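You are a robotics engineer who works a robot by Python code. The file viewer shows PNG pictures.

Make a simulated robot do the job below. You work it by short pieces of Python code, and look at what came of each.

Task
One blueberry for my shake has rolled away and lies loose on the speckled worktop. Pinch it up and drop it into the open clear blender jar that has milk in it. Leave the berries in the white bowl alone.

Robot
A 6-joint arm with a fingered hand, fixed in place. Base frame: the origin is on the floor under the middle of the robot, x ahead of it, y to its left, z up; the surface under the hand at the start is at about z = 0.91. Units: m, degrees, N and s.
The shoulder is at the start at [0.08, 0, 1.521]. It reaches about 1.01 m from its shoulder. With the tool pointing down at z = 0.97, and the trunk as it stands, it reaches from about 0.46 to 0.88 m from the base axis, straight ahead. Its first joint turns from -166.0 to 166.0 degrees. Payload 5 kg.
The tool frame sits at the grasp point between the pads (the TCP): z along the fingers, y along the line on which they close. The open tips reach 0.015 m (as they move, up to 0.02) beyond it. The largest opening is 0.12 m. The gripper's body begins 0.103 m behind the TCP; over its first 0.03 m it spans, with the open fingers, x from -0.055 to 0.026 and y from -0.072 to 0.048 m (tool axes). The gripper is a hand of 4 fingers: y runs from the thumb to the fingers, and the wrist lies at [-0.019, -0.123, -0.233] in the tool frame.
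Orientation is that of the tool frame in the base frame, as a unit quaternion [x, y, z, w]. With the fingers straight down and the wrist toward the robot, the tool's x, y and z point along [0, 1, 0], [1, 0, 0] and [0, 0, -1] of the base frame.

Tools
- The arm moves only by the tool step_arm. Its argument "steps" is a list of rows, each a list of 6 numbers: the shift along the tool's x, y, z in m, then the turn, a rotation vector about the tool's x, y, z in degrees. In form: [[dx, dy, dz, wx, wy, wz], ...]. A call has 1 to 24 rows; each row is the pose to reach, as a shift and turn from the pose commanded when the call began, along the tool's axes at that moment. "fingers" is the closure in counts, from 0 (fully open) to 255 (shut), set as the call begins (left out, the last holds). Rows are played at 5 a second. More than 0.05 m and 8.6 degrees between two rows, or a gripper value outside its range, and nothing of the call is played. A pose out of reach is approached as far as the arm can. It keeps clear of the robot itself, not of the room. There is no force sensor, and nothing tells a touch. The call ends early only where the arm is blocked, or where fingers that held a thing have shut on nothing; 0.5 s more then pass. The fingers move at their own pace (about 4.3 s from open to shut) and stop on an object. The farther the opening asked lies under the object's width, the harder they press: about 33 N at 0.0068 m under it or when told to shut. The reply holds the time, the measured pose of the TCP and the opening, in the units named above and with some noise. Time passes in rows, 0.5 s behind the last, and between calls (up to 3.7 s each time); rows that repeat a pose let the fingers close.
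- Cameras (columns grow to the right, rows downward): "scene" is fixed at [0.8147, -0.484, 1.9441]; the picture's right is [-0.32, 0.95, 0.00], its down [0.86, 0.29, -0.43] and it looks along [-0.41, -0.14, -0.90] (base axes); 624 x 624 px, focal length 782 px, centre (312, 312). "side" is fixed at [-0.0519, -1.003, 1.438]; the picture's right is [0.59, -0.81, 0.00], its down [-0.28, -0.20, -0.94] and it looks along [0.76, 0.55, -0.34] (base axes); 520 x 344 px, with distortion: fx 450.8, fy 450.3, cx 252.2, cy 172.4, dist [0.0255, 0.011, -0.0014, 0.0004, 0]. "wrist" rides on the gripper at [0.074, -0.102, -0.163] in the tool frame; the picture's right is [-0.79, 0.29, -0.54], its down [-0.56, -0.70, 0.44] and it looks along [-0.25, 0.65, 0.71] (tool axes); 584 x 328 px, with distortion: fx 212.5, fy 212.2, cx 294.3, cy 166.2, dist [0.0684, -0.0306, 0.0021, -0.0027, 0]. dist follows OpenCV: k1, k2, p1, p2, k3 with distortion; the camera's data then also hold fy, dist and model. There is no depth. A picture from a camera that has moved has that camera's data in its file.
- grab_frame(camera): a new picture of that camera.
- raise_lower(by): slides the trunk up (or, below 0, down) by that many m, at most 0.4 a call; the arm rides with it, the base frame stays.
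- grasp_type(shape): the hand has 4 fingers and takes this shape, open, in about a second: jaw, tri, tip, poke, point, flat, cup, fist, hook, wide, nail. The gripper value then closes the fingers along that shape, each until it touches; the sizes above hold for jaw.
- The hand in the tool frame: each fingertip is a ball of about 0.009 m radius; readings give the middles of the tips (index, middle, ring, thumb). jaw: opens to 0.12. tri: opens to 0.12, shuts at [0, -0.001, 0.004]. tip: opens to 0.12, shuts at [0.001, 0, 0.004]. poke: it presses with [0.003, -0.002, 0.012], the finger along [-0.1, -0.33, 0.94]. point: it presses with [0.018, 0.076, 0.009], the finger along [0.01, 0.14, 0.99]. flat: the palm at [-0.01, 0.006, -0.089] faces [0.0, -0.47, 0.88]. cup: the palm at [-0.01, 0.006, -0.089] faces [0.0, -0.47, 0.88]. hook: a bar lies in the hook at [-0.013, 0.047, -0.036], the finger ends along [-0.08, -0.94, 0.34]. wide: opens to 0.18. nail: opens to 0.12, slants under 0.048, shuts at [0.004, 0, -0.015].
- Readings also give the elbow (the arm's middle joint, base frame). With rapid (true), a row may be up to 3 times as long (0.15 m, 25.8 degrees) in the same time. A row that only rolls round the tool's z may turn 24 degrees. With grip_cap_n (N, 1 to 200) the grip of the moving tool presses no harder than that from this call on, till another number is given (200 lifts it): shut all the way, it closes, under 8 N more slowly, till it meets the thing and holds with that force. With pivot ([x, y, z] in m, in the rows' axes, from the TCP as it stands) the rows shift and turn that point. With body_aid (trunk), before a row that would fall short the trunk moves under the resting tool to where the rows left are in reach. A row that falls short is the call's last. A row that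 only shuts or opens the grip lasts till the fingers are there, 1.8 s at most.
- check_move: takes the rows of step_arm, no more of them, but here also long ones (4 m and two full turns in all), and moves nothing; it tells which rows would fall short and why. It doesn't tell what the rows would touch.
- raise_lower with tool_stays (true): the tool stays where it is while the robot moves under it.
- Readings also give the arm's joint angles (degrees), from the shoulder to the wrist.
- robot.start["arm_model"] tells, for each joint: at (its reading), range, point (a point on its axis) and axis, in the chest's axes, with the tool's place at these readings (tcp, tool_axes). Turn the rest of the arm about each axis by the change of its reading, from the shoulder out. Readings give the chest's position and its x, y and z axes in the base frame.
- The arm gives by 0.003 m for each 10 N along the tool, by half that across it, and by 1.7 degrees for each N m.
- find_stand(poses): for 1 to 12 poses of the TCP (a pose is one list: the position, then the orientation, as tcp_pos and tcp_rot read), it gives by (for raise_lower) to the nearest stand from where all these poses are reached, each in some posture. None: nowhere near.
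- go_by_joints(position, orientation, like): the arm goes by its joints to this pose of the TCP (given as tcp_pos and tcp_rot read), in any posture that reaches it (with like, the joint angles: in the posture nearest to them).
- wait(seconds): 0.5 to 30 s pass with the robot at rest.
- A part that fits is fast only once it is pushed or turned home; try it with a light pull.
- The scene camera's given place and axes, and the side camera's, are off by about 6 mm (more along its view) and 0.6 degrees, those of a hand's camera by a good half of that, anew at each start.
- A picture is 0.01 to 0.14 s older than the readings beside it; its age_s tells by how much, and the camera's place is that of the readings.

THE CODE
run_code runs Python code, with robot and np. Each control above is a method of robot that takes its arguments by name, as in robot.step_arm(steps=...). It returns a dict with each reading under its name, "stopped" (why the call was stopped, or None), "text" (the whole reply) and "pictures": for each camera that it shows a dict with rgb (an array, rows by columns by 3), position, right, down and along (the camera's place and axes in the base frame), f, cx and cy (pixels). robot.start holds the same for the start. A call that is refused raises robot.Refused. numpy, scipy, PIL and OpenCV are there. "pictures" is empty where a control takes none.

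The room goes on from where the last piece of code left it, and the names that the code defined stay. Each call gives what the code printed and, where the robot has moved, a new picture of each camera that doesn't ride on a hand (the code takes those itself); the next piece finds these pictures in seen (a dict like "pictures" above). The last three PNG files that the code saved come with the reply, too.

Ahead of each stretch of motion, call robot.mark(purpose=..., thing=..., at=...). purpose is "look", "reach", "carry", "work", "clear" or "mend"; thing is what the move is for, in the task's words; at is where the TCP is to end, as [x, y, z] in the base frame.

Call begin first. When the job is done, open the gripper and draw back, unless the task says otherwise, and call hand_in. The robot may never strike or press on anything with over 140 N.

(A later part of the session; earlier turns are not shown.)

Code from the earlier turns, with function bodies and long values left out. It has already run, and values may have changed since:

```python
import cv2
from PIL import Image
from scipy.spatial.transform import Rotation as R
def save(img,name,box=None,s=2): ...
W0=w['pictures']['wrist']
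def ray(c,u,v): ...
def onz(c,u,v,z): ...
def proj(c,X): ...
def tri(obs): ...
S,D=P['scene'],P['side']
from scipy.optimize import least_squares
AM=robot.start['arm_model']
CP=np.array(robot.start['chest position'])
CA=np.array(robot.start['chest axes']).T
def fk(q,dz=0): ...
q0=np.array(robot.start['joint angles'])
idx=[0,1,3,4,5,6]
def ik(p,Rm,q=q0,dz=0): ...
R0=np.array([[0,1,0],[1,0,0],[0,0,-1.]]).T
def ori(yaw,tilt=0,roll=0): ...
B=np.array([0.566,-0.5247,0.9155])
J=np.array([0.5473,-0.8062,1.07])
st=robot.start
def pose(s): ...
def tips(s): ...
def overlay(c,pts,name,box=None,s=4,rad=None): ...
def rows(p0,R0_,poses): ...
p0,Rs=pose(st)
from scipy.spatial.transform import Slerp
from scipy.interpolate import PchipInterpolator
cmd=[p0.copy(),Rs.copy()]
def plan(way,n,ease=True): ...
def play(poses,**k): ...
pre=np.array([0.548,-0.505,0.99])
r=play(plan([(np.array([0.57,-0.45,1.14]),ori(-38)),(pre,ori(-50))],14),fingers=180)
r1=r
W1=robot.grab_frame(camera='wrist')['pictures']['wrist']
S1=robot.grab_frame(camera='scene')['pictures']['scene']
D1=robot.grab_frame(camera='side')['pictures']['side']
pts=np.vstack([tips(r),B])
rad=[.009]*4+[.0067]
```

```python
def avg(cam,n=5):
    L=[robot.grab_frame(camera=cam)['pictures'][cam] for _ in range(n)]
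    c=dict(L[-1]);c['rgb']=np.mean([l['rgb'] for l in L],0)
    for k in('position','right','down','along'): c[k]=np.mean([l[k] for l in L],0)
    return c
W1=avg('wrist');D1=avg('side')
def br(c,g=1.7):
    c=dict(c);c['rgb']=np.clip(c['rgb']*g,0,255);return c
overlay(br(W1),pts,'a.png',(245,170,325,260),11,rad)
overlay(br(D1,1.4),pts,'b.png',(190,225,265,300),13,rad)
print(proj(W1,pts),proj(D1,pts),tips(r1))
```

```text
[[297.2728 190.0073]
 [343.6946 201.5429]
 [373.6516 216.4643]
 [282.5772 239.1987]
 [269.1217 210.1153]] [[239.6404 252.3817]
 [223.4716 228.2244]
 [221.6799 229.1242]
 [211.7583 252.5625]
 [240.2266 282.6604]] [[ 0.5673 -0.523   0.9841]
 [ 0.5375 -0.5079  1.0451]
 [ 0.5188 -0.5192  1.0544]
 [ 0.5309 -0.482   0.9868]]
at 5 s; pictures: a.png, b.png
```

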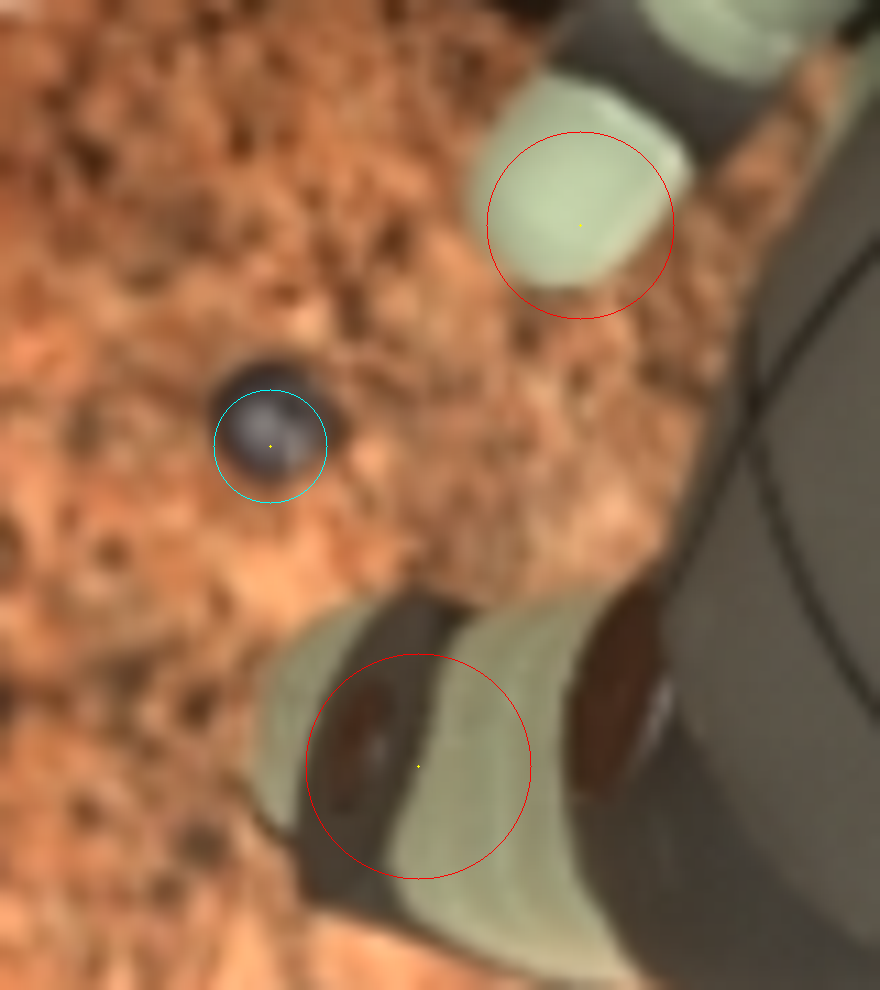

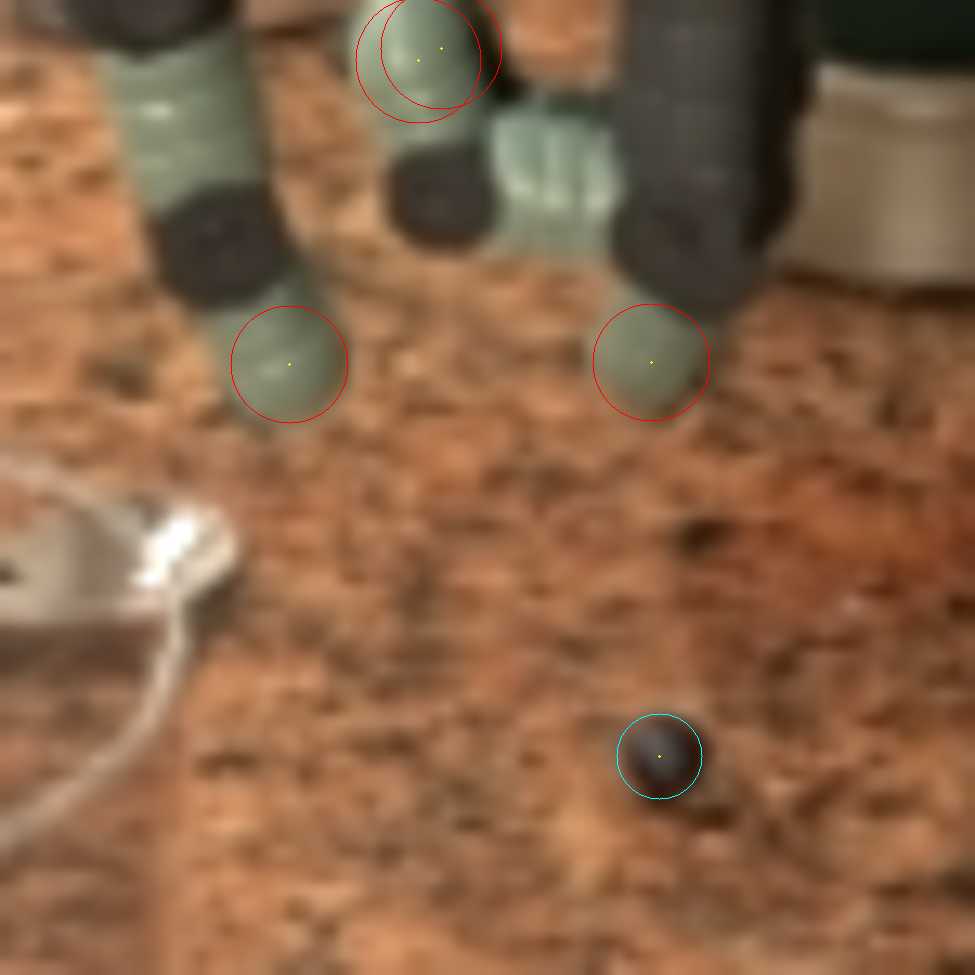

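```python
B=np.array([0.5645,-0.526,0.9167])
g=np.array([0.5634,-0.528,0.932])
robot.mark(purpose='reach',thing='loose blueberry',at=[0.564,-0.527,0.925])
r=play(plan([(g+[-0.002,0.003,0.022],ori(-50)),(g,ori(-50))],6),fingers=200)
r2=r
W2=avg('wrist');D2=avg('side');S2=avg('scene',2)
pts=np.vstack([tips(r),B])
overlay(br(W2),pts,'a.png',(250,170,330,260),11,rad)
overlay(br(D2,1.4),pts,'b.png',(205,240,280,305),13,rad)
overlay(br(S2,1.4),pts,'c.png',(290,420,400,520),9,rad)
print(proj(W2,pts),proj(D2,pts),tips(r))
```

```text
clock: 6.5
tcp_pos: [0.5633, -0.5268, 0.9321]
tcp_rot: [0.94, 0.342, 0.0, -0.002]
finger_gap: 0.0238
shape: tip
fingertips: [[0.0012, 0.0219, 0.0051], [-0.0124, -0.0029, -0.0564], [-0.0328, -0.0079, -0.0656], [0.0003, -0.0224, 0.0043]]
joint angles: [49.7, 31.0, 0.0, 61.5, 0.3, -55.3, 0.5]
elbow: [0.2353, -0.187, 1.1923]
joints allow a turn about the tool's z of: [60.0, -50.0]
trunk travel left (down, up): [-0.8, 0.04]
chest position: [0.0161, -0.0006, 1.5226]
chest axes: [[0.9999, 0.0, -0.0102], [0.0, 1.0, 0.0004], [0.0102, -0.0004, 0.9999]]
[[297.0159 194.2358]
 [346.4582 201.0897]
 [375.0615 217.1036]
 [284.3535 233.9292]
 [285.0565 214.9748]] [[251.0243 277.9979]
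 [238.8033 255.1218]
 [236.5783 256.5068]
 [228.9994 278.7095]
 [240.2816 282.7126]] [[ 0.5783 -0.5428  0.9269]
 [ 0.552  -0.5328  0.9885]
 [ 0.5332 -0.5421  0.9977]
 [ 0.5491 -0.5094  0.9279]]
at 6 s; pictures: scene, side, a.png, b.png, c.png
```

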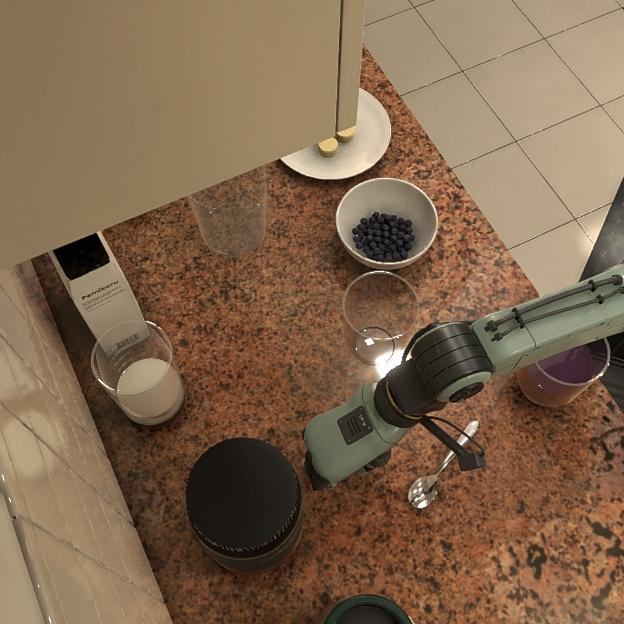

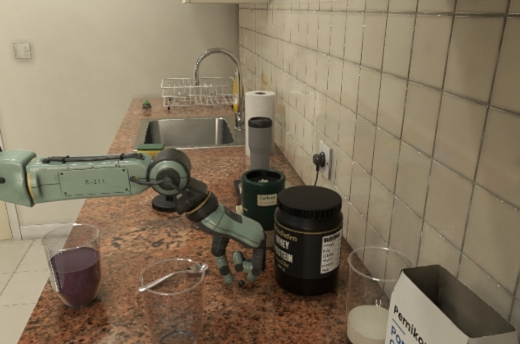

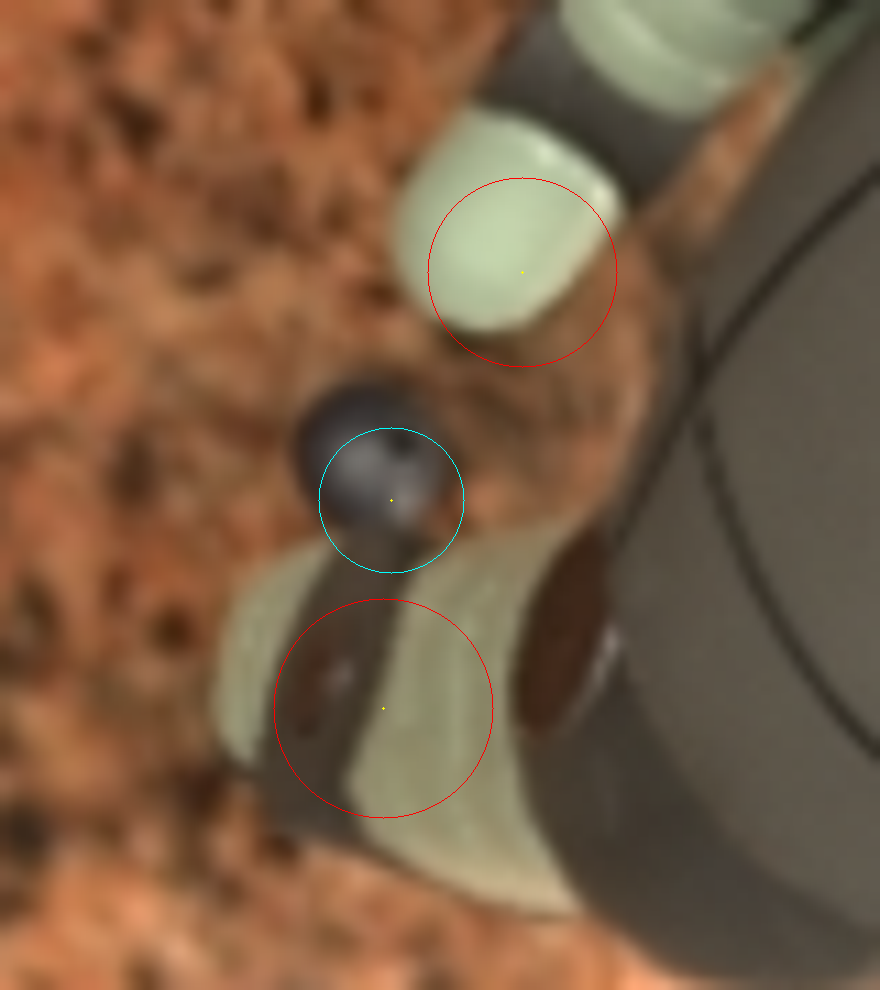

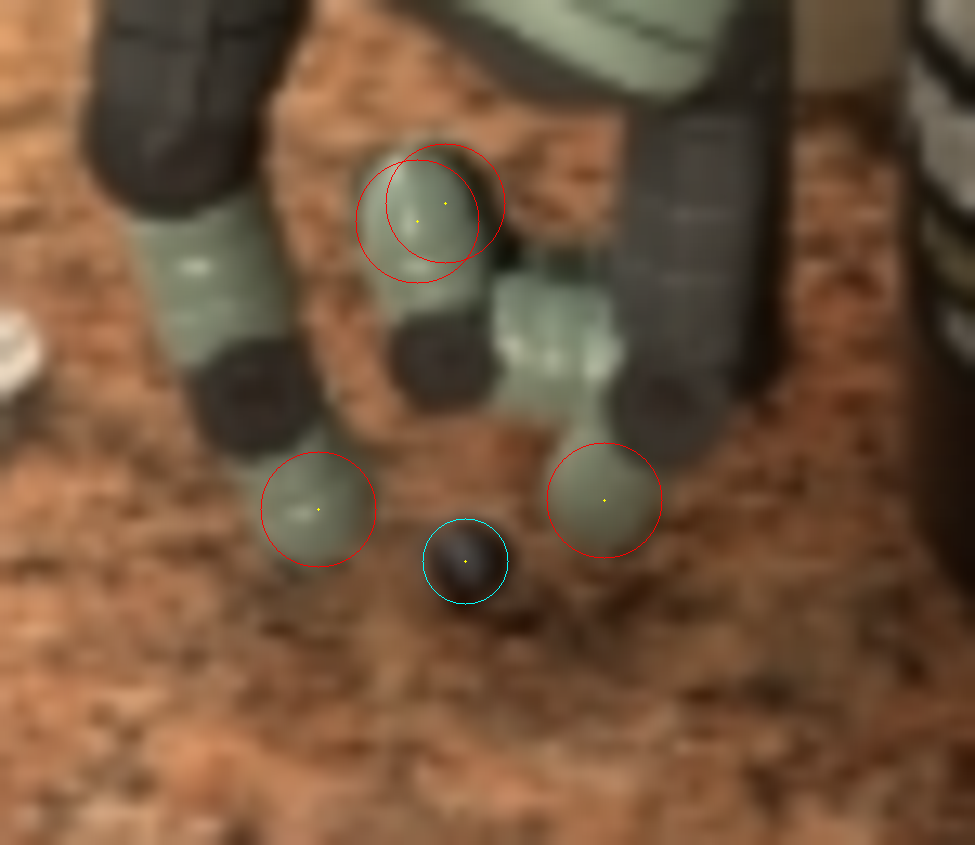

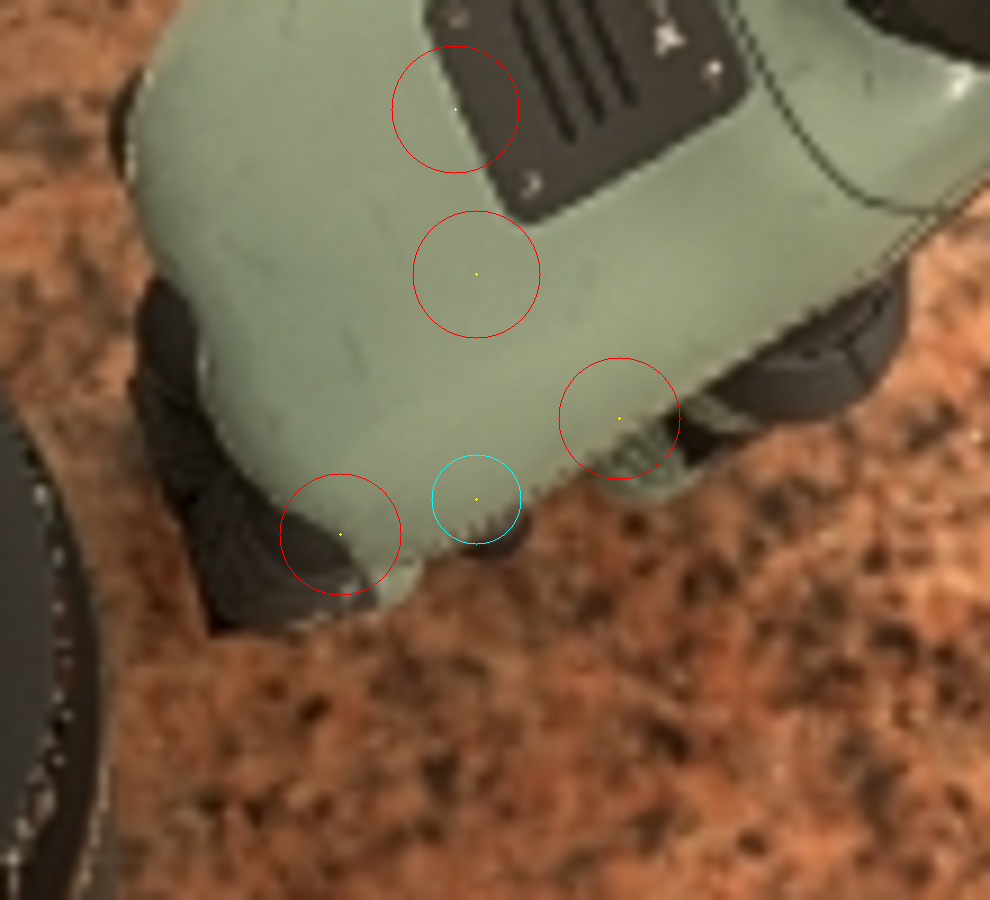

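```python
g2=g+[0.0002,-0.0006,-0.0075]
r=play(plan([(g2,ori(-50))],2))
r=play([(g2,ori(-50))],fingers=255,grip_cap_n=3)
def look(r,Bp=None):
    Wc=avg('wrist',3);Dc=avg('side',3)
    T=tips(r);m=(T[0]+T[3])/2
    pts=np.vstack([T,m if Bp is None else Bp])
    overlay(br(Wc),pts,'a.png',(250,170,330,260),11,rad)
    u,v=proj(Dc,m)[0].astype(int)
    overlay(br(Dc,1.4),pts,'b.png',(u-38,v-40,u+38,v+25),13,rad)
    return Wc,Dc
W3,D3=look(r,B)
```

```text
clock: 7.2
tcp_pos: [0.5633, -0.5269, 0.925]
tcp_rot: [0.94, 0.341, 0.001, -0.001]
finger_gap: 0.0241
shape: tip
fingertips: [[0.0009, 0.0212, 0.0053], [-0.0124, -0.0029, -0.0564], [-0.0328, -0.0079, -0.0656], [0.0003, -0.0224, 0.0043]]
joint angles: [49.7, 31.1, 0.0, 60.2, 0.4, -53.9, 0.4]
elbow: [0.238, -0.1866, 1.1924]
joints allow a turn about the tool's z of: [60.0, -50.0]
trunk travel left (down, up): [-0.8, 0.04]
chest position: [0.0146, -0.0003, 1.5222]
chest axes: [[1.0, 0.0, -0.0098], [0.0, 1.0, -0.0001], [0.0098, 0.0001, 1.0]]
clock: 8.7
tcp_pos: [0.5625, -0.5288, 0.9267]
tcp_rot: [0.94, 0.341, 0.001, 0.0]
finger_gap: 0.0045
shape: tip
fingertips: [[0.002, 0.0126, 0.0069], [-0.0122, -0.0036, -0.061], [-0.033, -0.0085, -0.0701], [-0.0004, -0.0123, 0.0045]]
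joint angles: [49.8, 31.1, 0.0, 60.3, 0.4, -53.9, 0.4]
elbow: [0.238, -0.1866, 1.1924]
joints allow a turn about the tool's z of: [60.0, -50.0]
trunk travel left (down, up): [-0.8, 0.04]
chest position: [0.0148, -0.0007, 1.5221]
chest axes: [[1.0, 0.0, -0.0099], [0.0, 1.0, 0.0002], [0.0099, -0.0002, 1.0]]
at 9 s; pictures: scene, side, a.png, b.png
```

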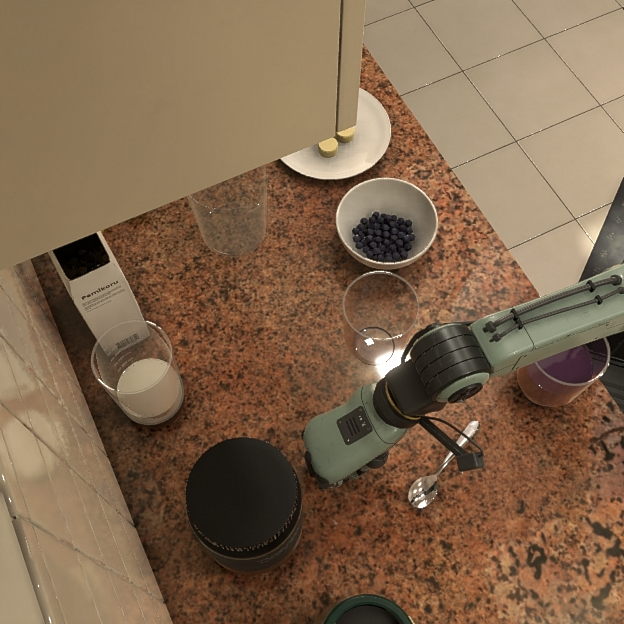

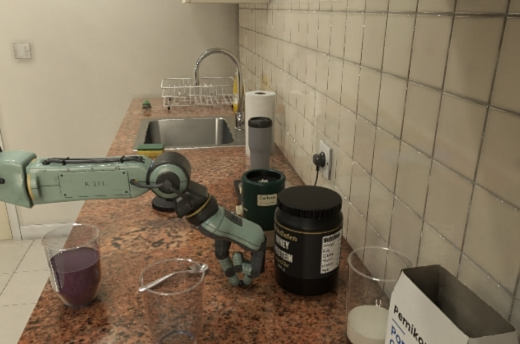

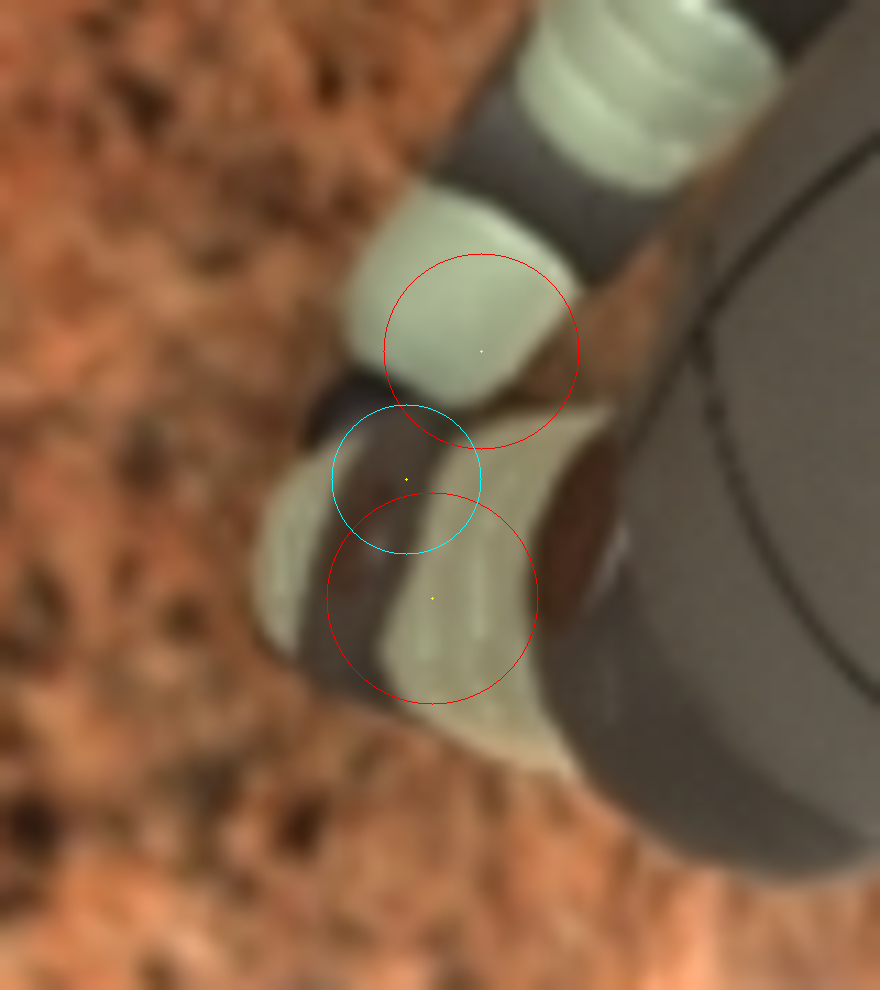

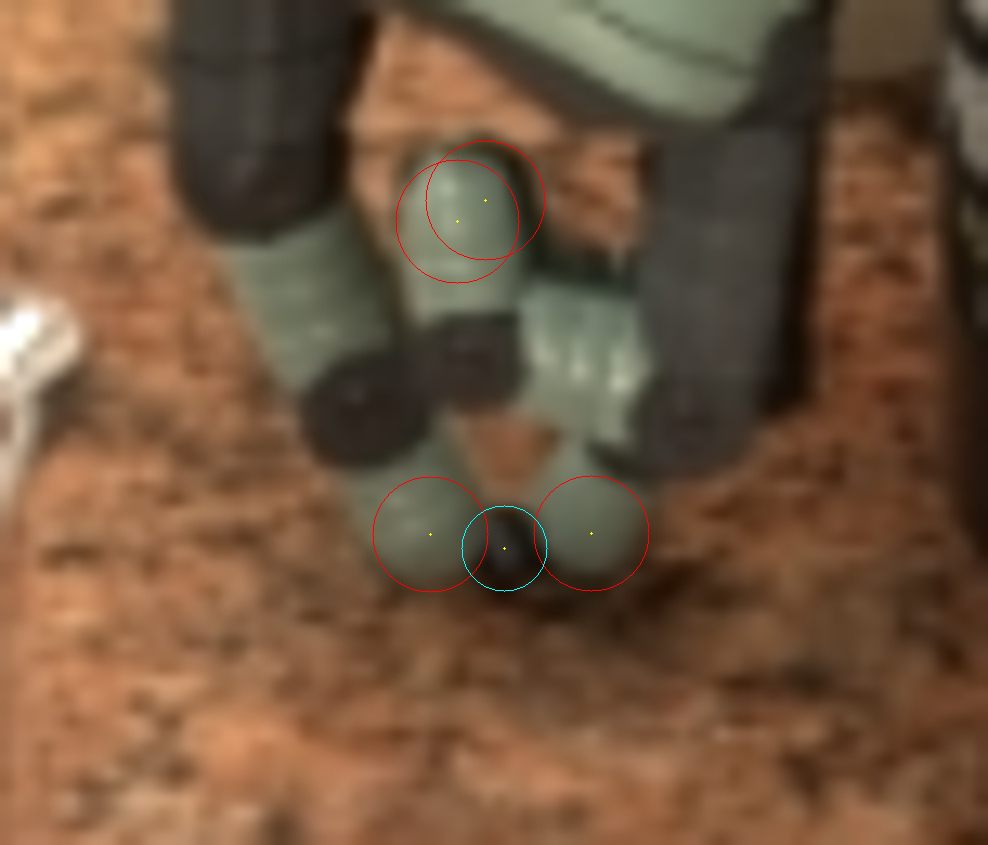

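```python
robot.mark(purpose='carry',thing='loose blueberry',at=[0.547,-0.806,1.09])
r=play([(g2+[0,0,h],ori(-50)) for h in (0.005,0.012,0.02,0.028,0.036)])
W4,D4=look(r)
```

```text
clock: 10.1
tcp_pos: [0.5631, -0.527, 0.9593]
tcp_rot: [0.94, 0.341, 0.0, -0.001]
finger_gap: 0.0045
shape: tip
fingertips: [[0.0015, 0.0135, 0.0044], [-0.0117, -0.0048, -0.0622], [-0.0329, -0.0074, -0.0712], [-0.0004, -0.0123, 0.0045]]
joint angles: [49.8, 30.8, 0.0, 66.7, 0.3, -60.2, 0.4]
elbow: [0.2348, -0.1824, 1.1938]
joints allow a turn about the tool's z of: [70.0, -60.0]
trunk travel left (down, up): [-0.8, 0.04]
chest position: [0.0158, -0.0003, 1.5232]
chest axes: [[0.9999, 0.0, -0.0101], [0.0, 1.0, 0.0003], [0.0101, -0.0003, 0.9999]]
at 10 s; pictures: scene, side, a.png, b.png
```

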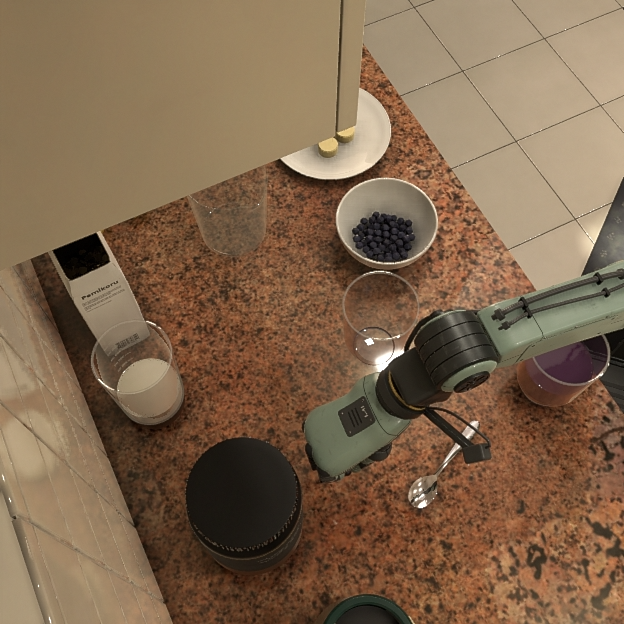

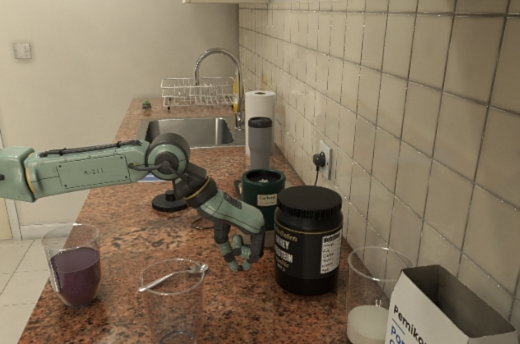

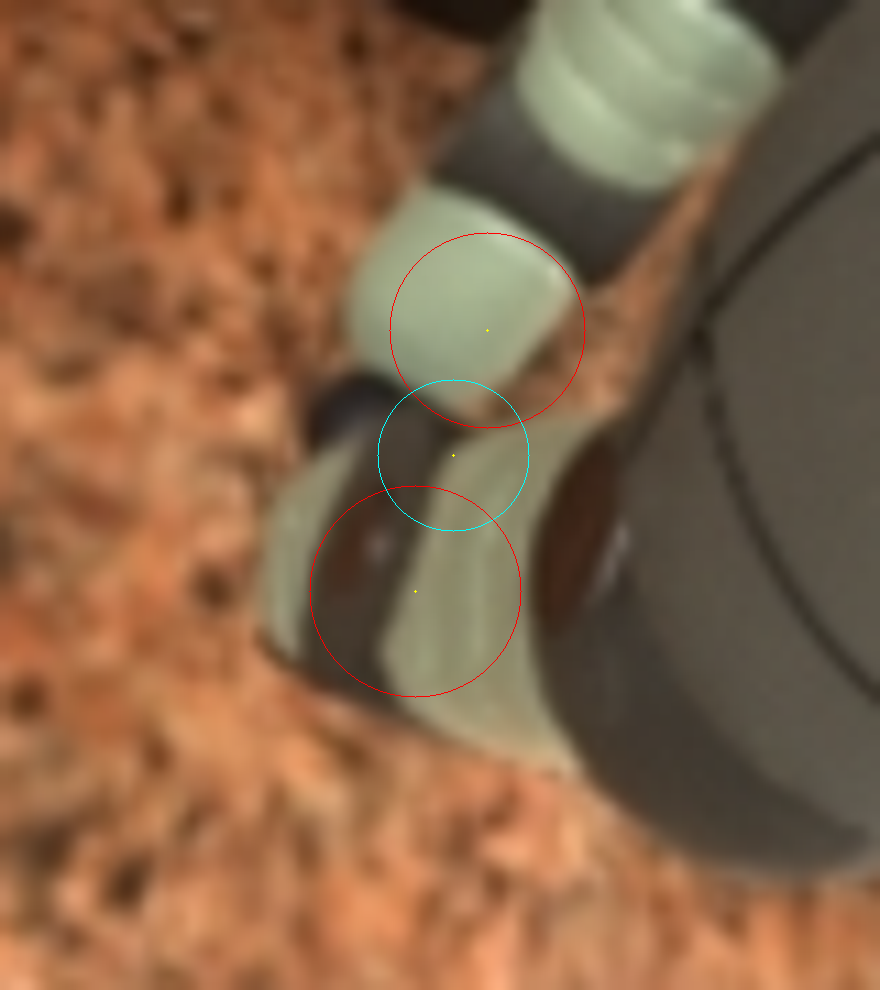

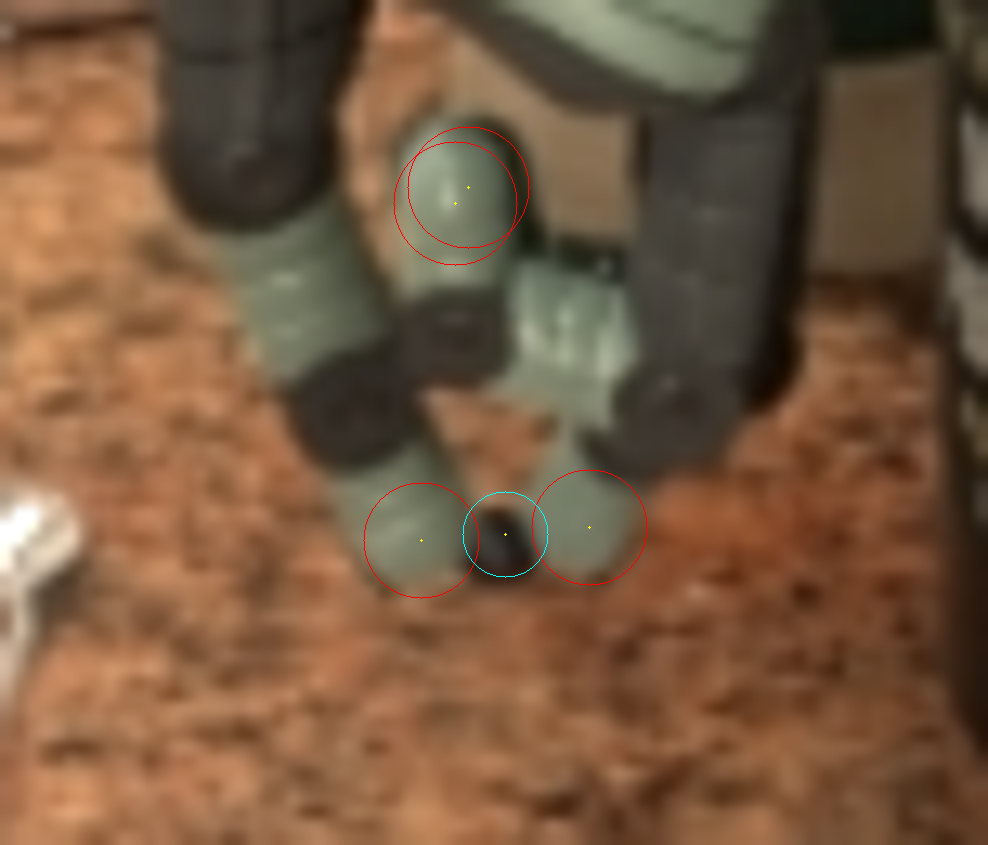

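```python
sp=[(20+x/4-.5,220+y/4-.5) for x,y in [(287,565),(320,645),(375,685),(440,694),(520,668),(585,600),(606,520),(565,432),(510,406),(450,403),(370,430),(310,490)]]
dp=[(x/2.5-.5,y/2.5-.5) for x,y in [(869,652),(885,627),(935,618),(990,629),(1028,658),(975,702),(920,694),(885,676)]]
def f(x):
    out=[]
    for c,L in((S,sp),(D,dp)):
        a=np.linspace(0,2*np.pi,2000);uv=proj(c,np.c_[x[0]+x[3]*np.cos(a),x[1]+x[3]*np.sin(a),a*0+x[2]])
        out+=[np.min(np.linalg.norm(uv-p,axis=1)) for p in L]
    return out
s=least_squares(f,[*J,.045],diff_step=1e-4);print(s.x,np.round(s.fun,1))
Jc=s.x[:3]
Rj=ori(-56,27)
bt=np.array([0.001,0,0.009])
fin=np.array([Jc[0]-.001,Jc[1]-.001,1.078])-Rj@bt
ov=fin+[0,0,.10]
way=[(np.array([0.558,-0.532,1.06]),ori(-51,3)),(np.array([0.547,-0.60,1.155]),ori(-53,10)),(ov,Rj)]
pl=plan(way,18)
print(fin,robot.check_move(steps=rows(cmd[0],cmd[1],pl))['text'])
q=np.array(r['joint angles'])
for p,Rm in pl[1::2]:
    q,e=ik(p,Rm,q);print(p,q.round(0),round(e,4),fk(q)[2][[3,5]].round(3).tolist())
print(proj(D,[onz(S,356,126,z) for z in(1.40,1.43,1.45,1.47)]))
```

```text
[ 0.5462 -0.8047  1.0733  0.0475] [0.1 0.5 0.3 0.3 0.1 0.4 0.6 1.5 0.5 0.5 0.9 0.9 1.4 0.8 0.  0.8 1.5 0.7
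 0.2 0.5]
[ 0.5421 -0.8028  1.086 ] every row is in reach
fingertips at the last pose, as now bent (base frame): [[0.551, -0.812, 1.186], [0.513, -0.782, 1.238], [0.492, -0.787, 1.245], [0.536, -0.794, 1.176]]
[ 0.5624 -0.5289  0.9886] [ 49.  32.   0.  68.  -1. -63.   2.] 0.0 [[0.243, -0.187, 1.196], [0.467, -0.444, 1.22]]
[ 0.5602 -0.5302  1.0297] [ 49.  32.   0.  75.  -1. -68.   2.] 0.0 [[0.242, -0.187, 1.195], [0.462, -0.441, 1.258]]
[ 0.5563 -0.5361  1.0788] [ 50.  33.   0.  82.  -1. -73.   2.] 0.0 [[0.242, -0.191, 1.198], [0.454, -0.439, 1.302]]
[ 0.5498 -0.5719  1.1349] [ 52.  36.   0.  83.  -0. -75.   0.] 0.0 [[0.247, -0.214, 1.215], [0.441, -0.462, 1.349]]
[ 0.546  -0.6191  1.1616] [ 55.  40.   0.  79.   1. -70.  -1.] 0.0 [[0.247, -0.237, 1.233], [0.43, -0.495, 1.364]]
[ 0.544  -0.6712  1.1746] [ 57.  43.   0.  72.   3. -61.  -3.] 0.0 [[0.245, -0.259, 1.251], [0.42, -0.531, 1.361]]
[ 0.5427 -0.7245  1.1822] [ 60.  48.   0.  61.   5. -51.  -6.] 0.0 [[0.245, -0.284, 1.278], [0.413, -0.572, 1.354]]
[ 0.5422 -0.7707  1.1854] [ 62.  54.   0.  48.   8. -41.  -9.] 0.0 [[0.246, -0.309, 1.312], [0.408, -0.609, 1.345]]
[ 0.5421 -0.8028  1.186 ] [ 63.  60.   0.  34.  12. -31. -13.] 0.0 [[0.249, -0.331, 1.353], [0.406, -0.635, 1.338]]
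[[190.9782  39.3381]
 [199.1531  13.9634]
 [204.4416  -2.4898]
 [209.6077 -18.5922]]
at 10 s; pictures: scene, side
```

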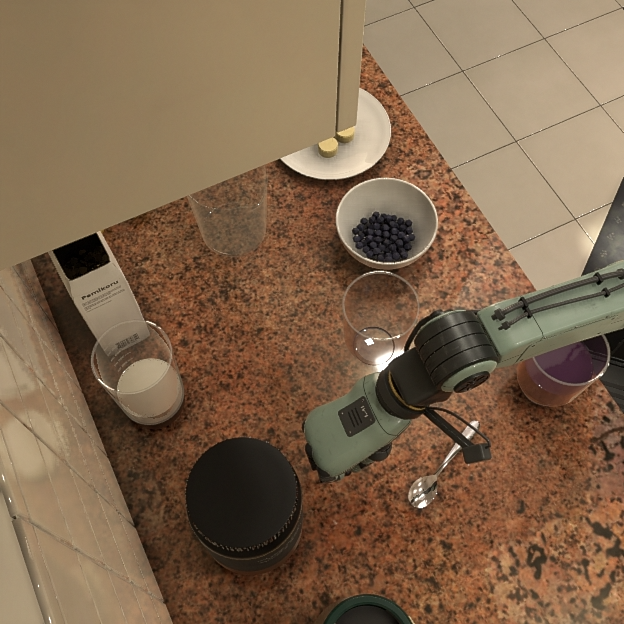

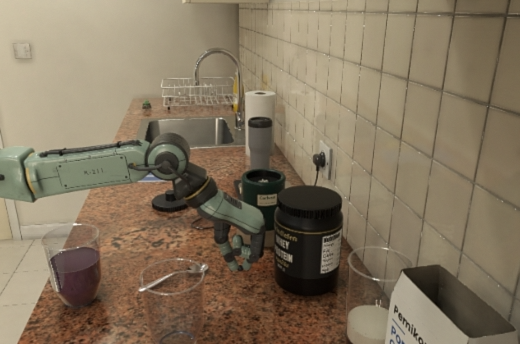

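```python
ov=fin+[0,0,.08]
way=[(np.array([0.557,-0.532,1.05]),ori(-51,4)),(np.array([0.54,-0.60,1.135]),ori(-53,13)),(ov,Rj)]
pl=plan(way,18)
ck=robot.check_move(steps=rows(cmd[0],cmd[1],pl))['text'];print(ck)
if ck.startswith('every row'):
    robot.mark(purpose='carry',thing='blueberry to the blender jar with milk',at=list(map(float,fin)))
    r=play(pl)
    W5,D5=look(r)
    a=np.linspace(0,2*np.pi,16,endpoint=False);rim=np.c_[Jc[0]+.0475*np.cos(a),Jc[1]+.0475*np.sin(a),a*0+Jc[2]]
    overlay(br(W5),np.vstack([tips(r),rim]),'c.png',None,2.5,[.009]*4+[.001]*16)
```

```text
every row is in reach
fingertips at the last pose, as now bent (base frame): [[0.551, -0.812, 1.166], [0.513, -0.782, 1.218], [0.492, -0.787, 1.225], [0.536, -0.793, 1.156]]
clock: 14.3
tcp_pos: [0.5426, -0.8016, 1.1634]
tcp_rot: [0.93, 0.287, 0.066, 0.222]
finger_gap: 0.0032
shape: tip
fingertips: [[0.0016, 0.0133, 0.0053], [-0.0117, -0.0048, -0.0622], [-0.0321, -0.0068, -0.0717], [-0.0004, -0.0123, 0.0045]]
joint angles: [63.7, 57.9, 0.0, 35.7, 14.3, -30.6, -15.6]
elbow: [0.2409, -0.3279, 1.3394]
joints allow a turn about the tool's z of: [0.0, 0.0]
trunk travel left (down, up): [-0.8, 0.04]
chest position: [0.0159, -0.0005, 1.5232]
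chest axes: [[0.9999, 0.0, -0.0101], [0.0, 1.0, 0.0004], [0.0101, -0.0004, 0.9999]]
at 14 s; pictures: scene, side, a.png, b.png, c.png
```

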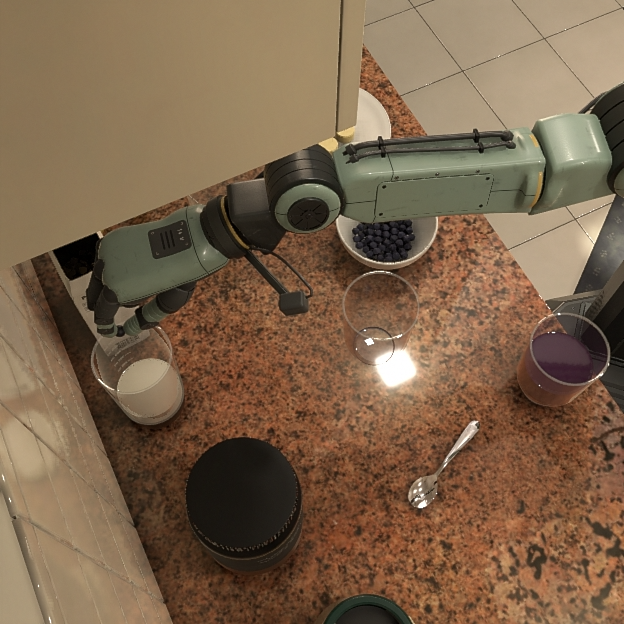

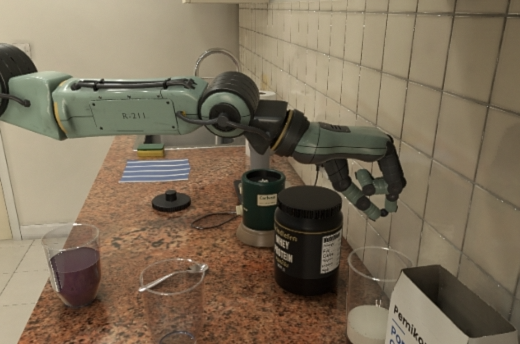

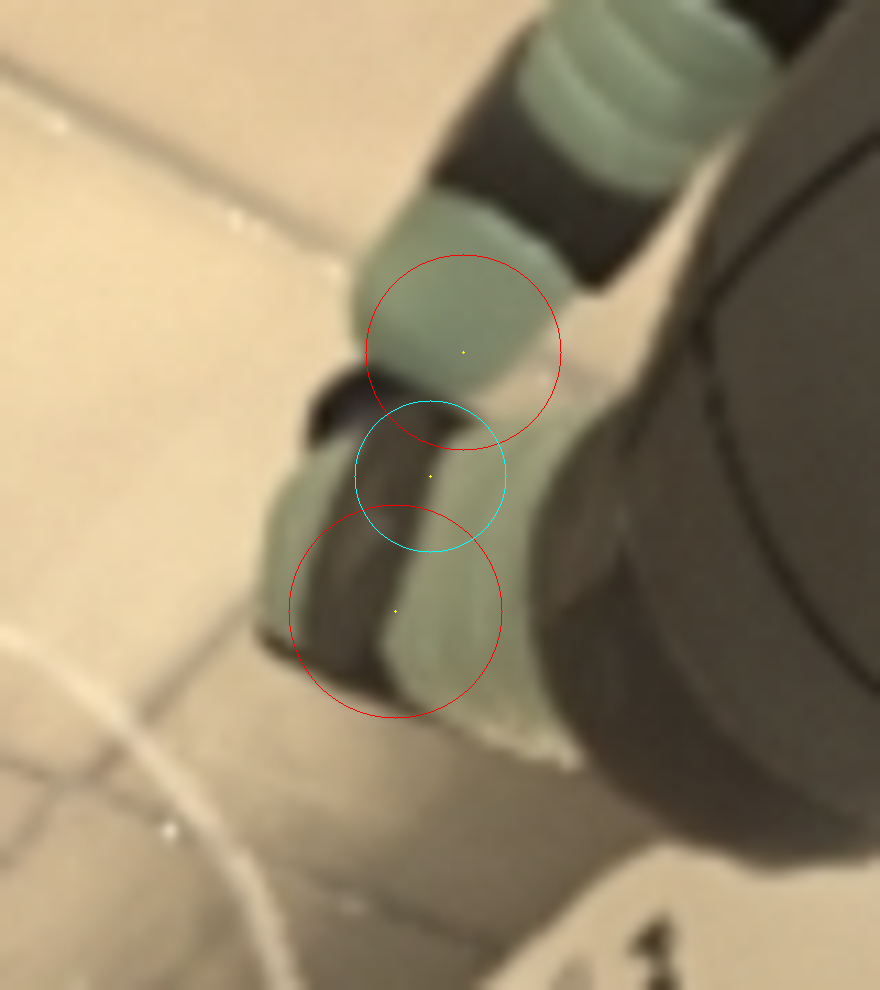

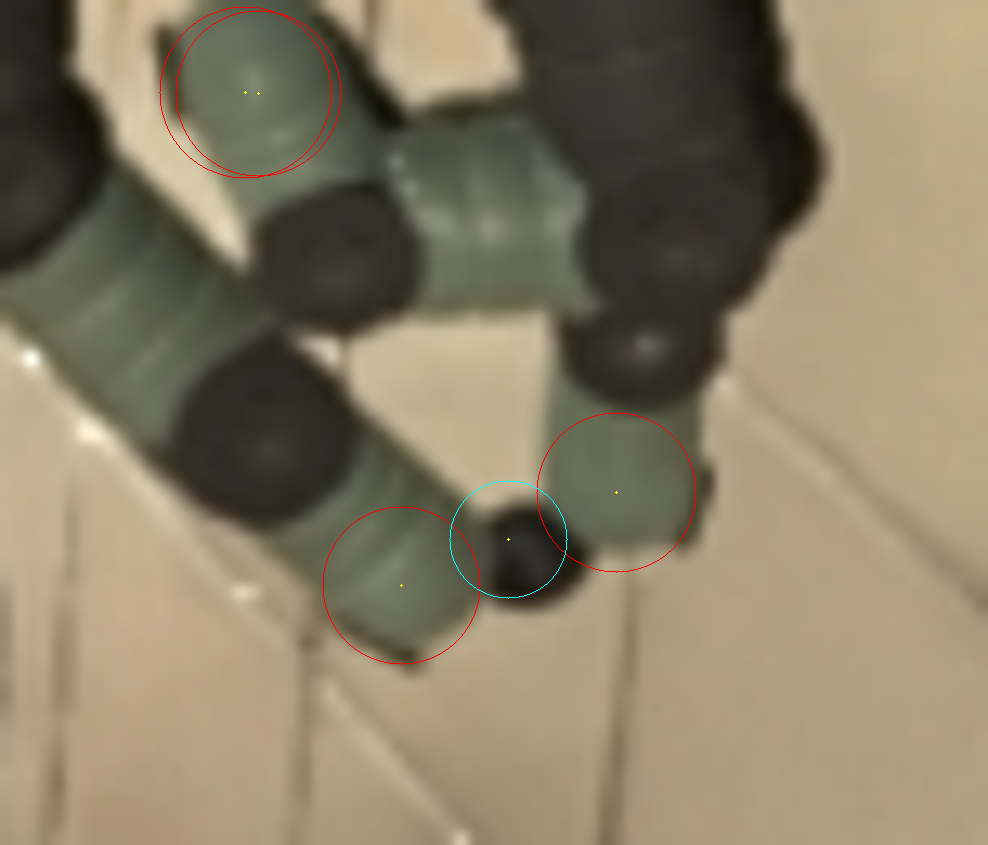

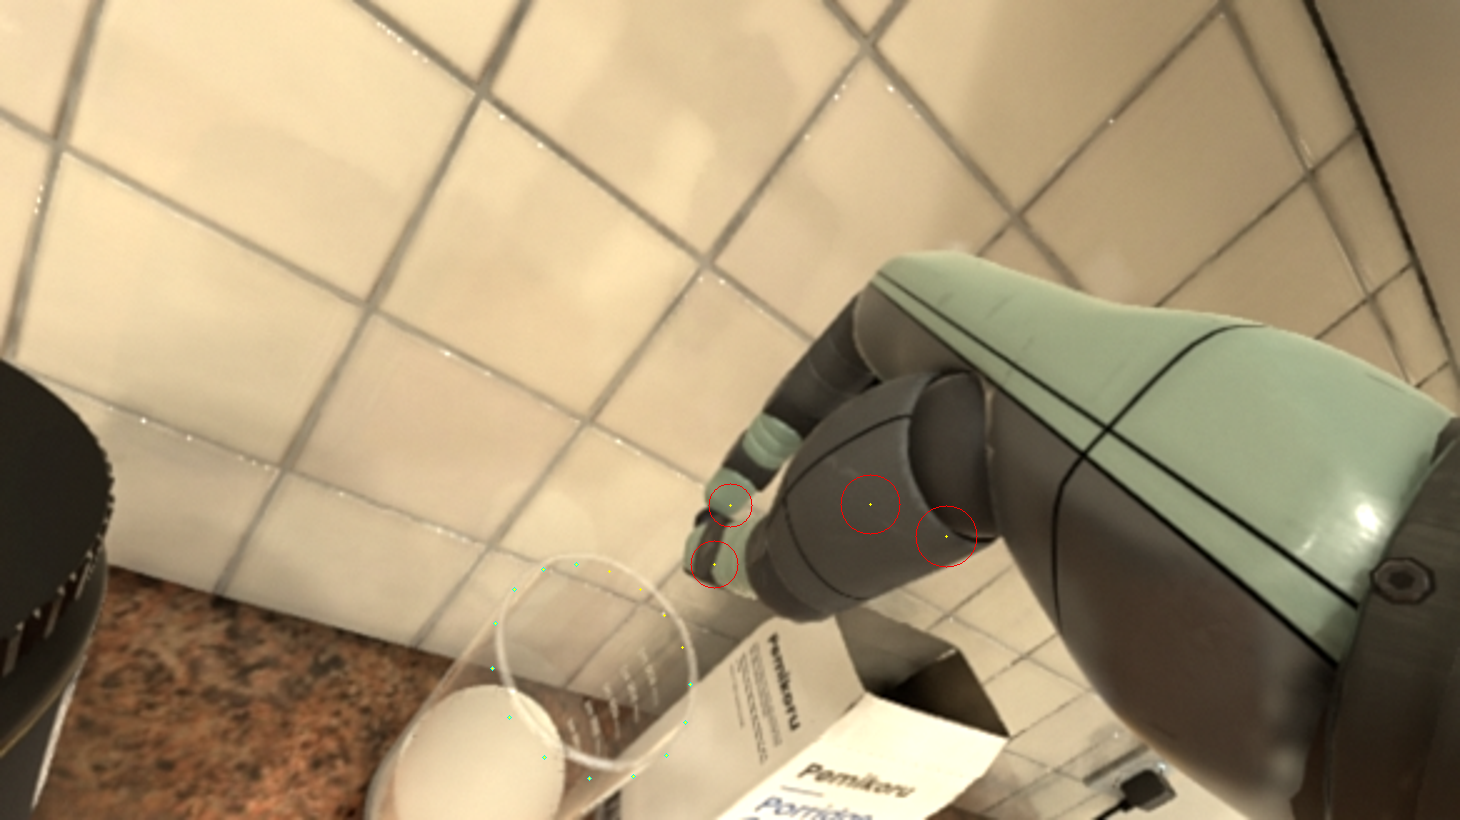

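```python
r=robot.raise_lower(by=-0.078);print(r['text'])
cmd[0]=cmd[0]+[0,0,-0.078]
W6=avg('wrist',2);D6=avg('side',2);S6=avg('scene',2)
save(W6['rgb'],'a.png',None,2.5);save(D6['rgb'],'b.png',(300,170,480,344),5);save(S6['rgb'],'c.png',(50,250,230,440),5)
```

```text
clock: 15.7
tcp_pos: [0.5428, -0.8027, 1.0868]
tcp_rot: [0.929, 0.286, 0.07, 0.224]
finger_gap: 0.0032
shape: tip
fingertips: [[0.0016, 0.0133, 0.0053], [-0.0117, -0.0048, -0.0622], [-0.0321, -0.0068, -0.0717], [-0.0004, -0.0123, 0.0045]]
joint angles: [63.7, 57.9, 0.0, 35.3, 15.1, -29.7, -16.1]
elbow: [0.2403, -0.327, 1.2605]
trunk travel left (down, up): [-0.722, 0.118]
chest position: [0.0143, -0.0005, 1.4452]
chest axes: [[0.9999, 0.0, -0.0101], [0.0, 1.0, 0.0005], [0.0101, -0.0005, 0.9999]]
at 16 s; pictures: scene, side, a.png, b.png, c.png
```

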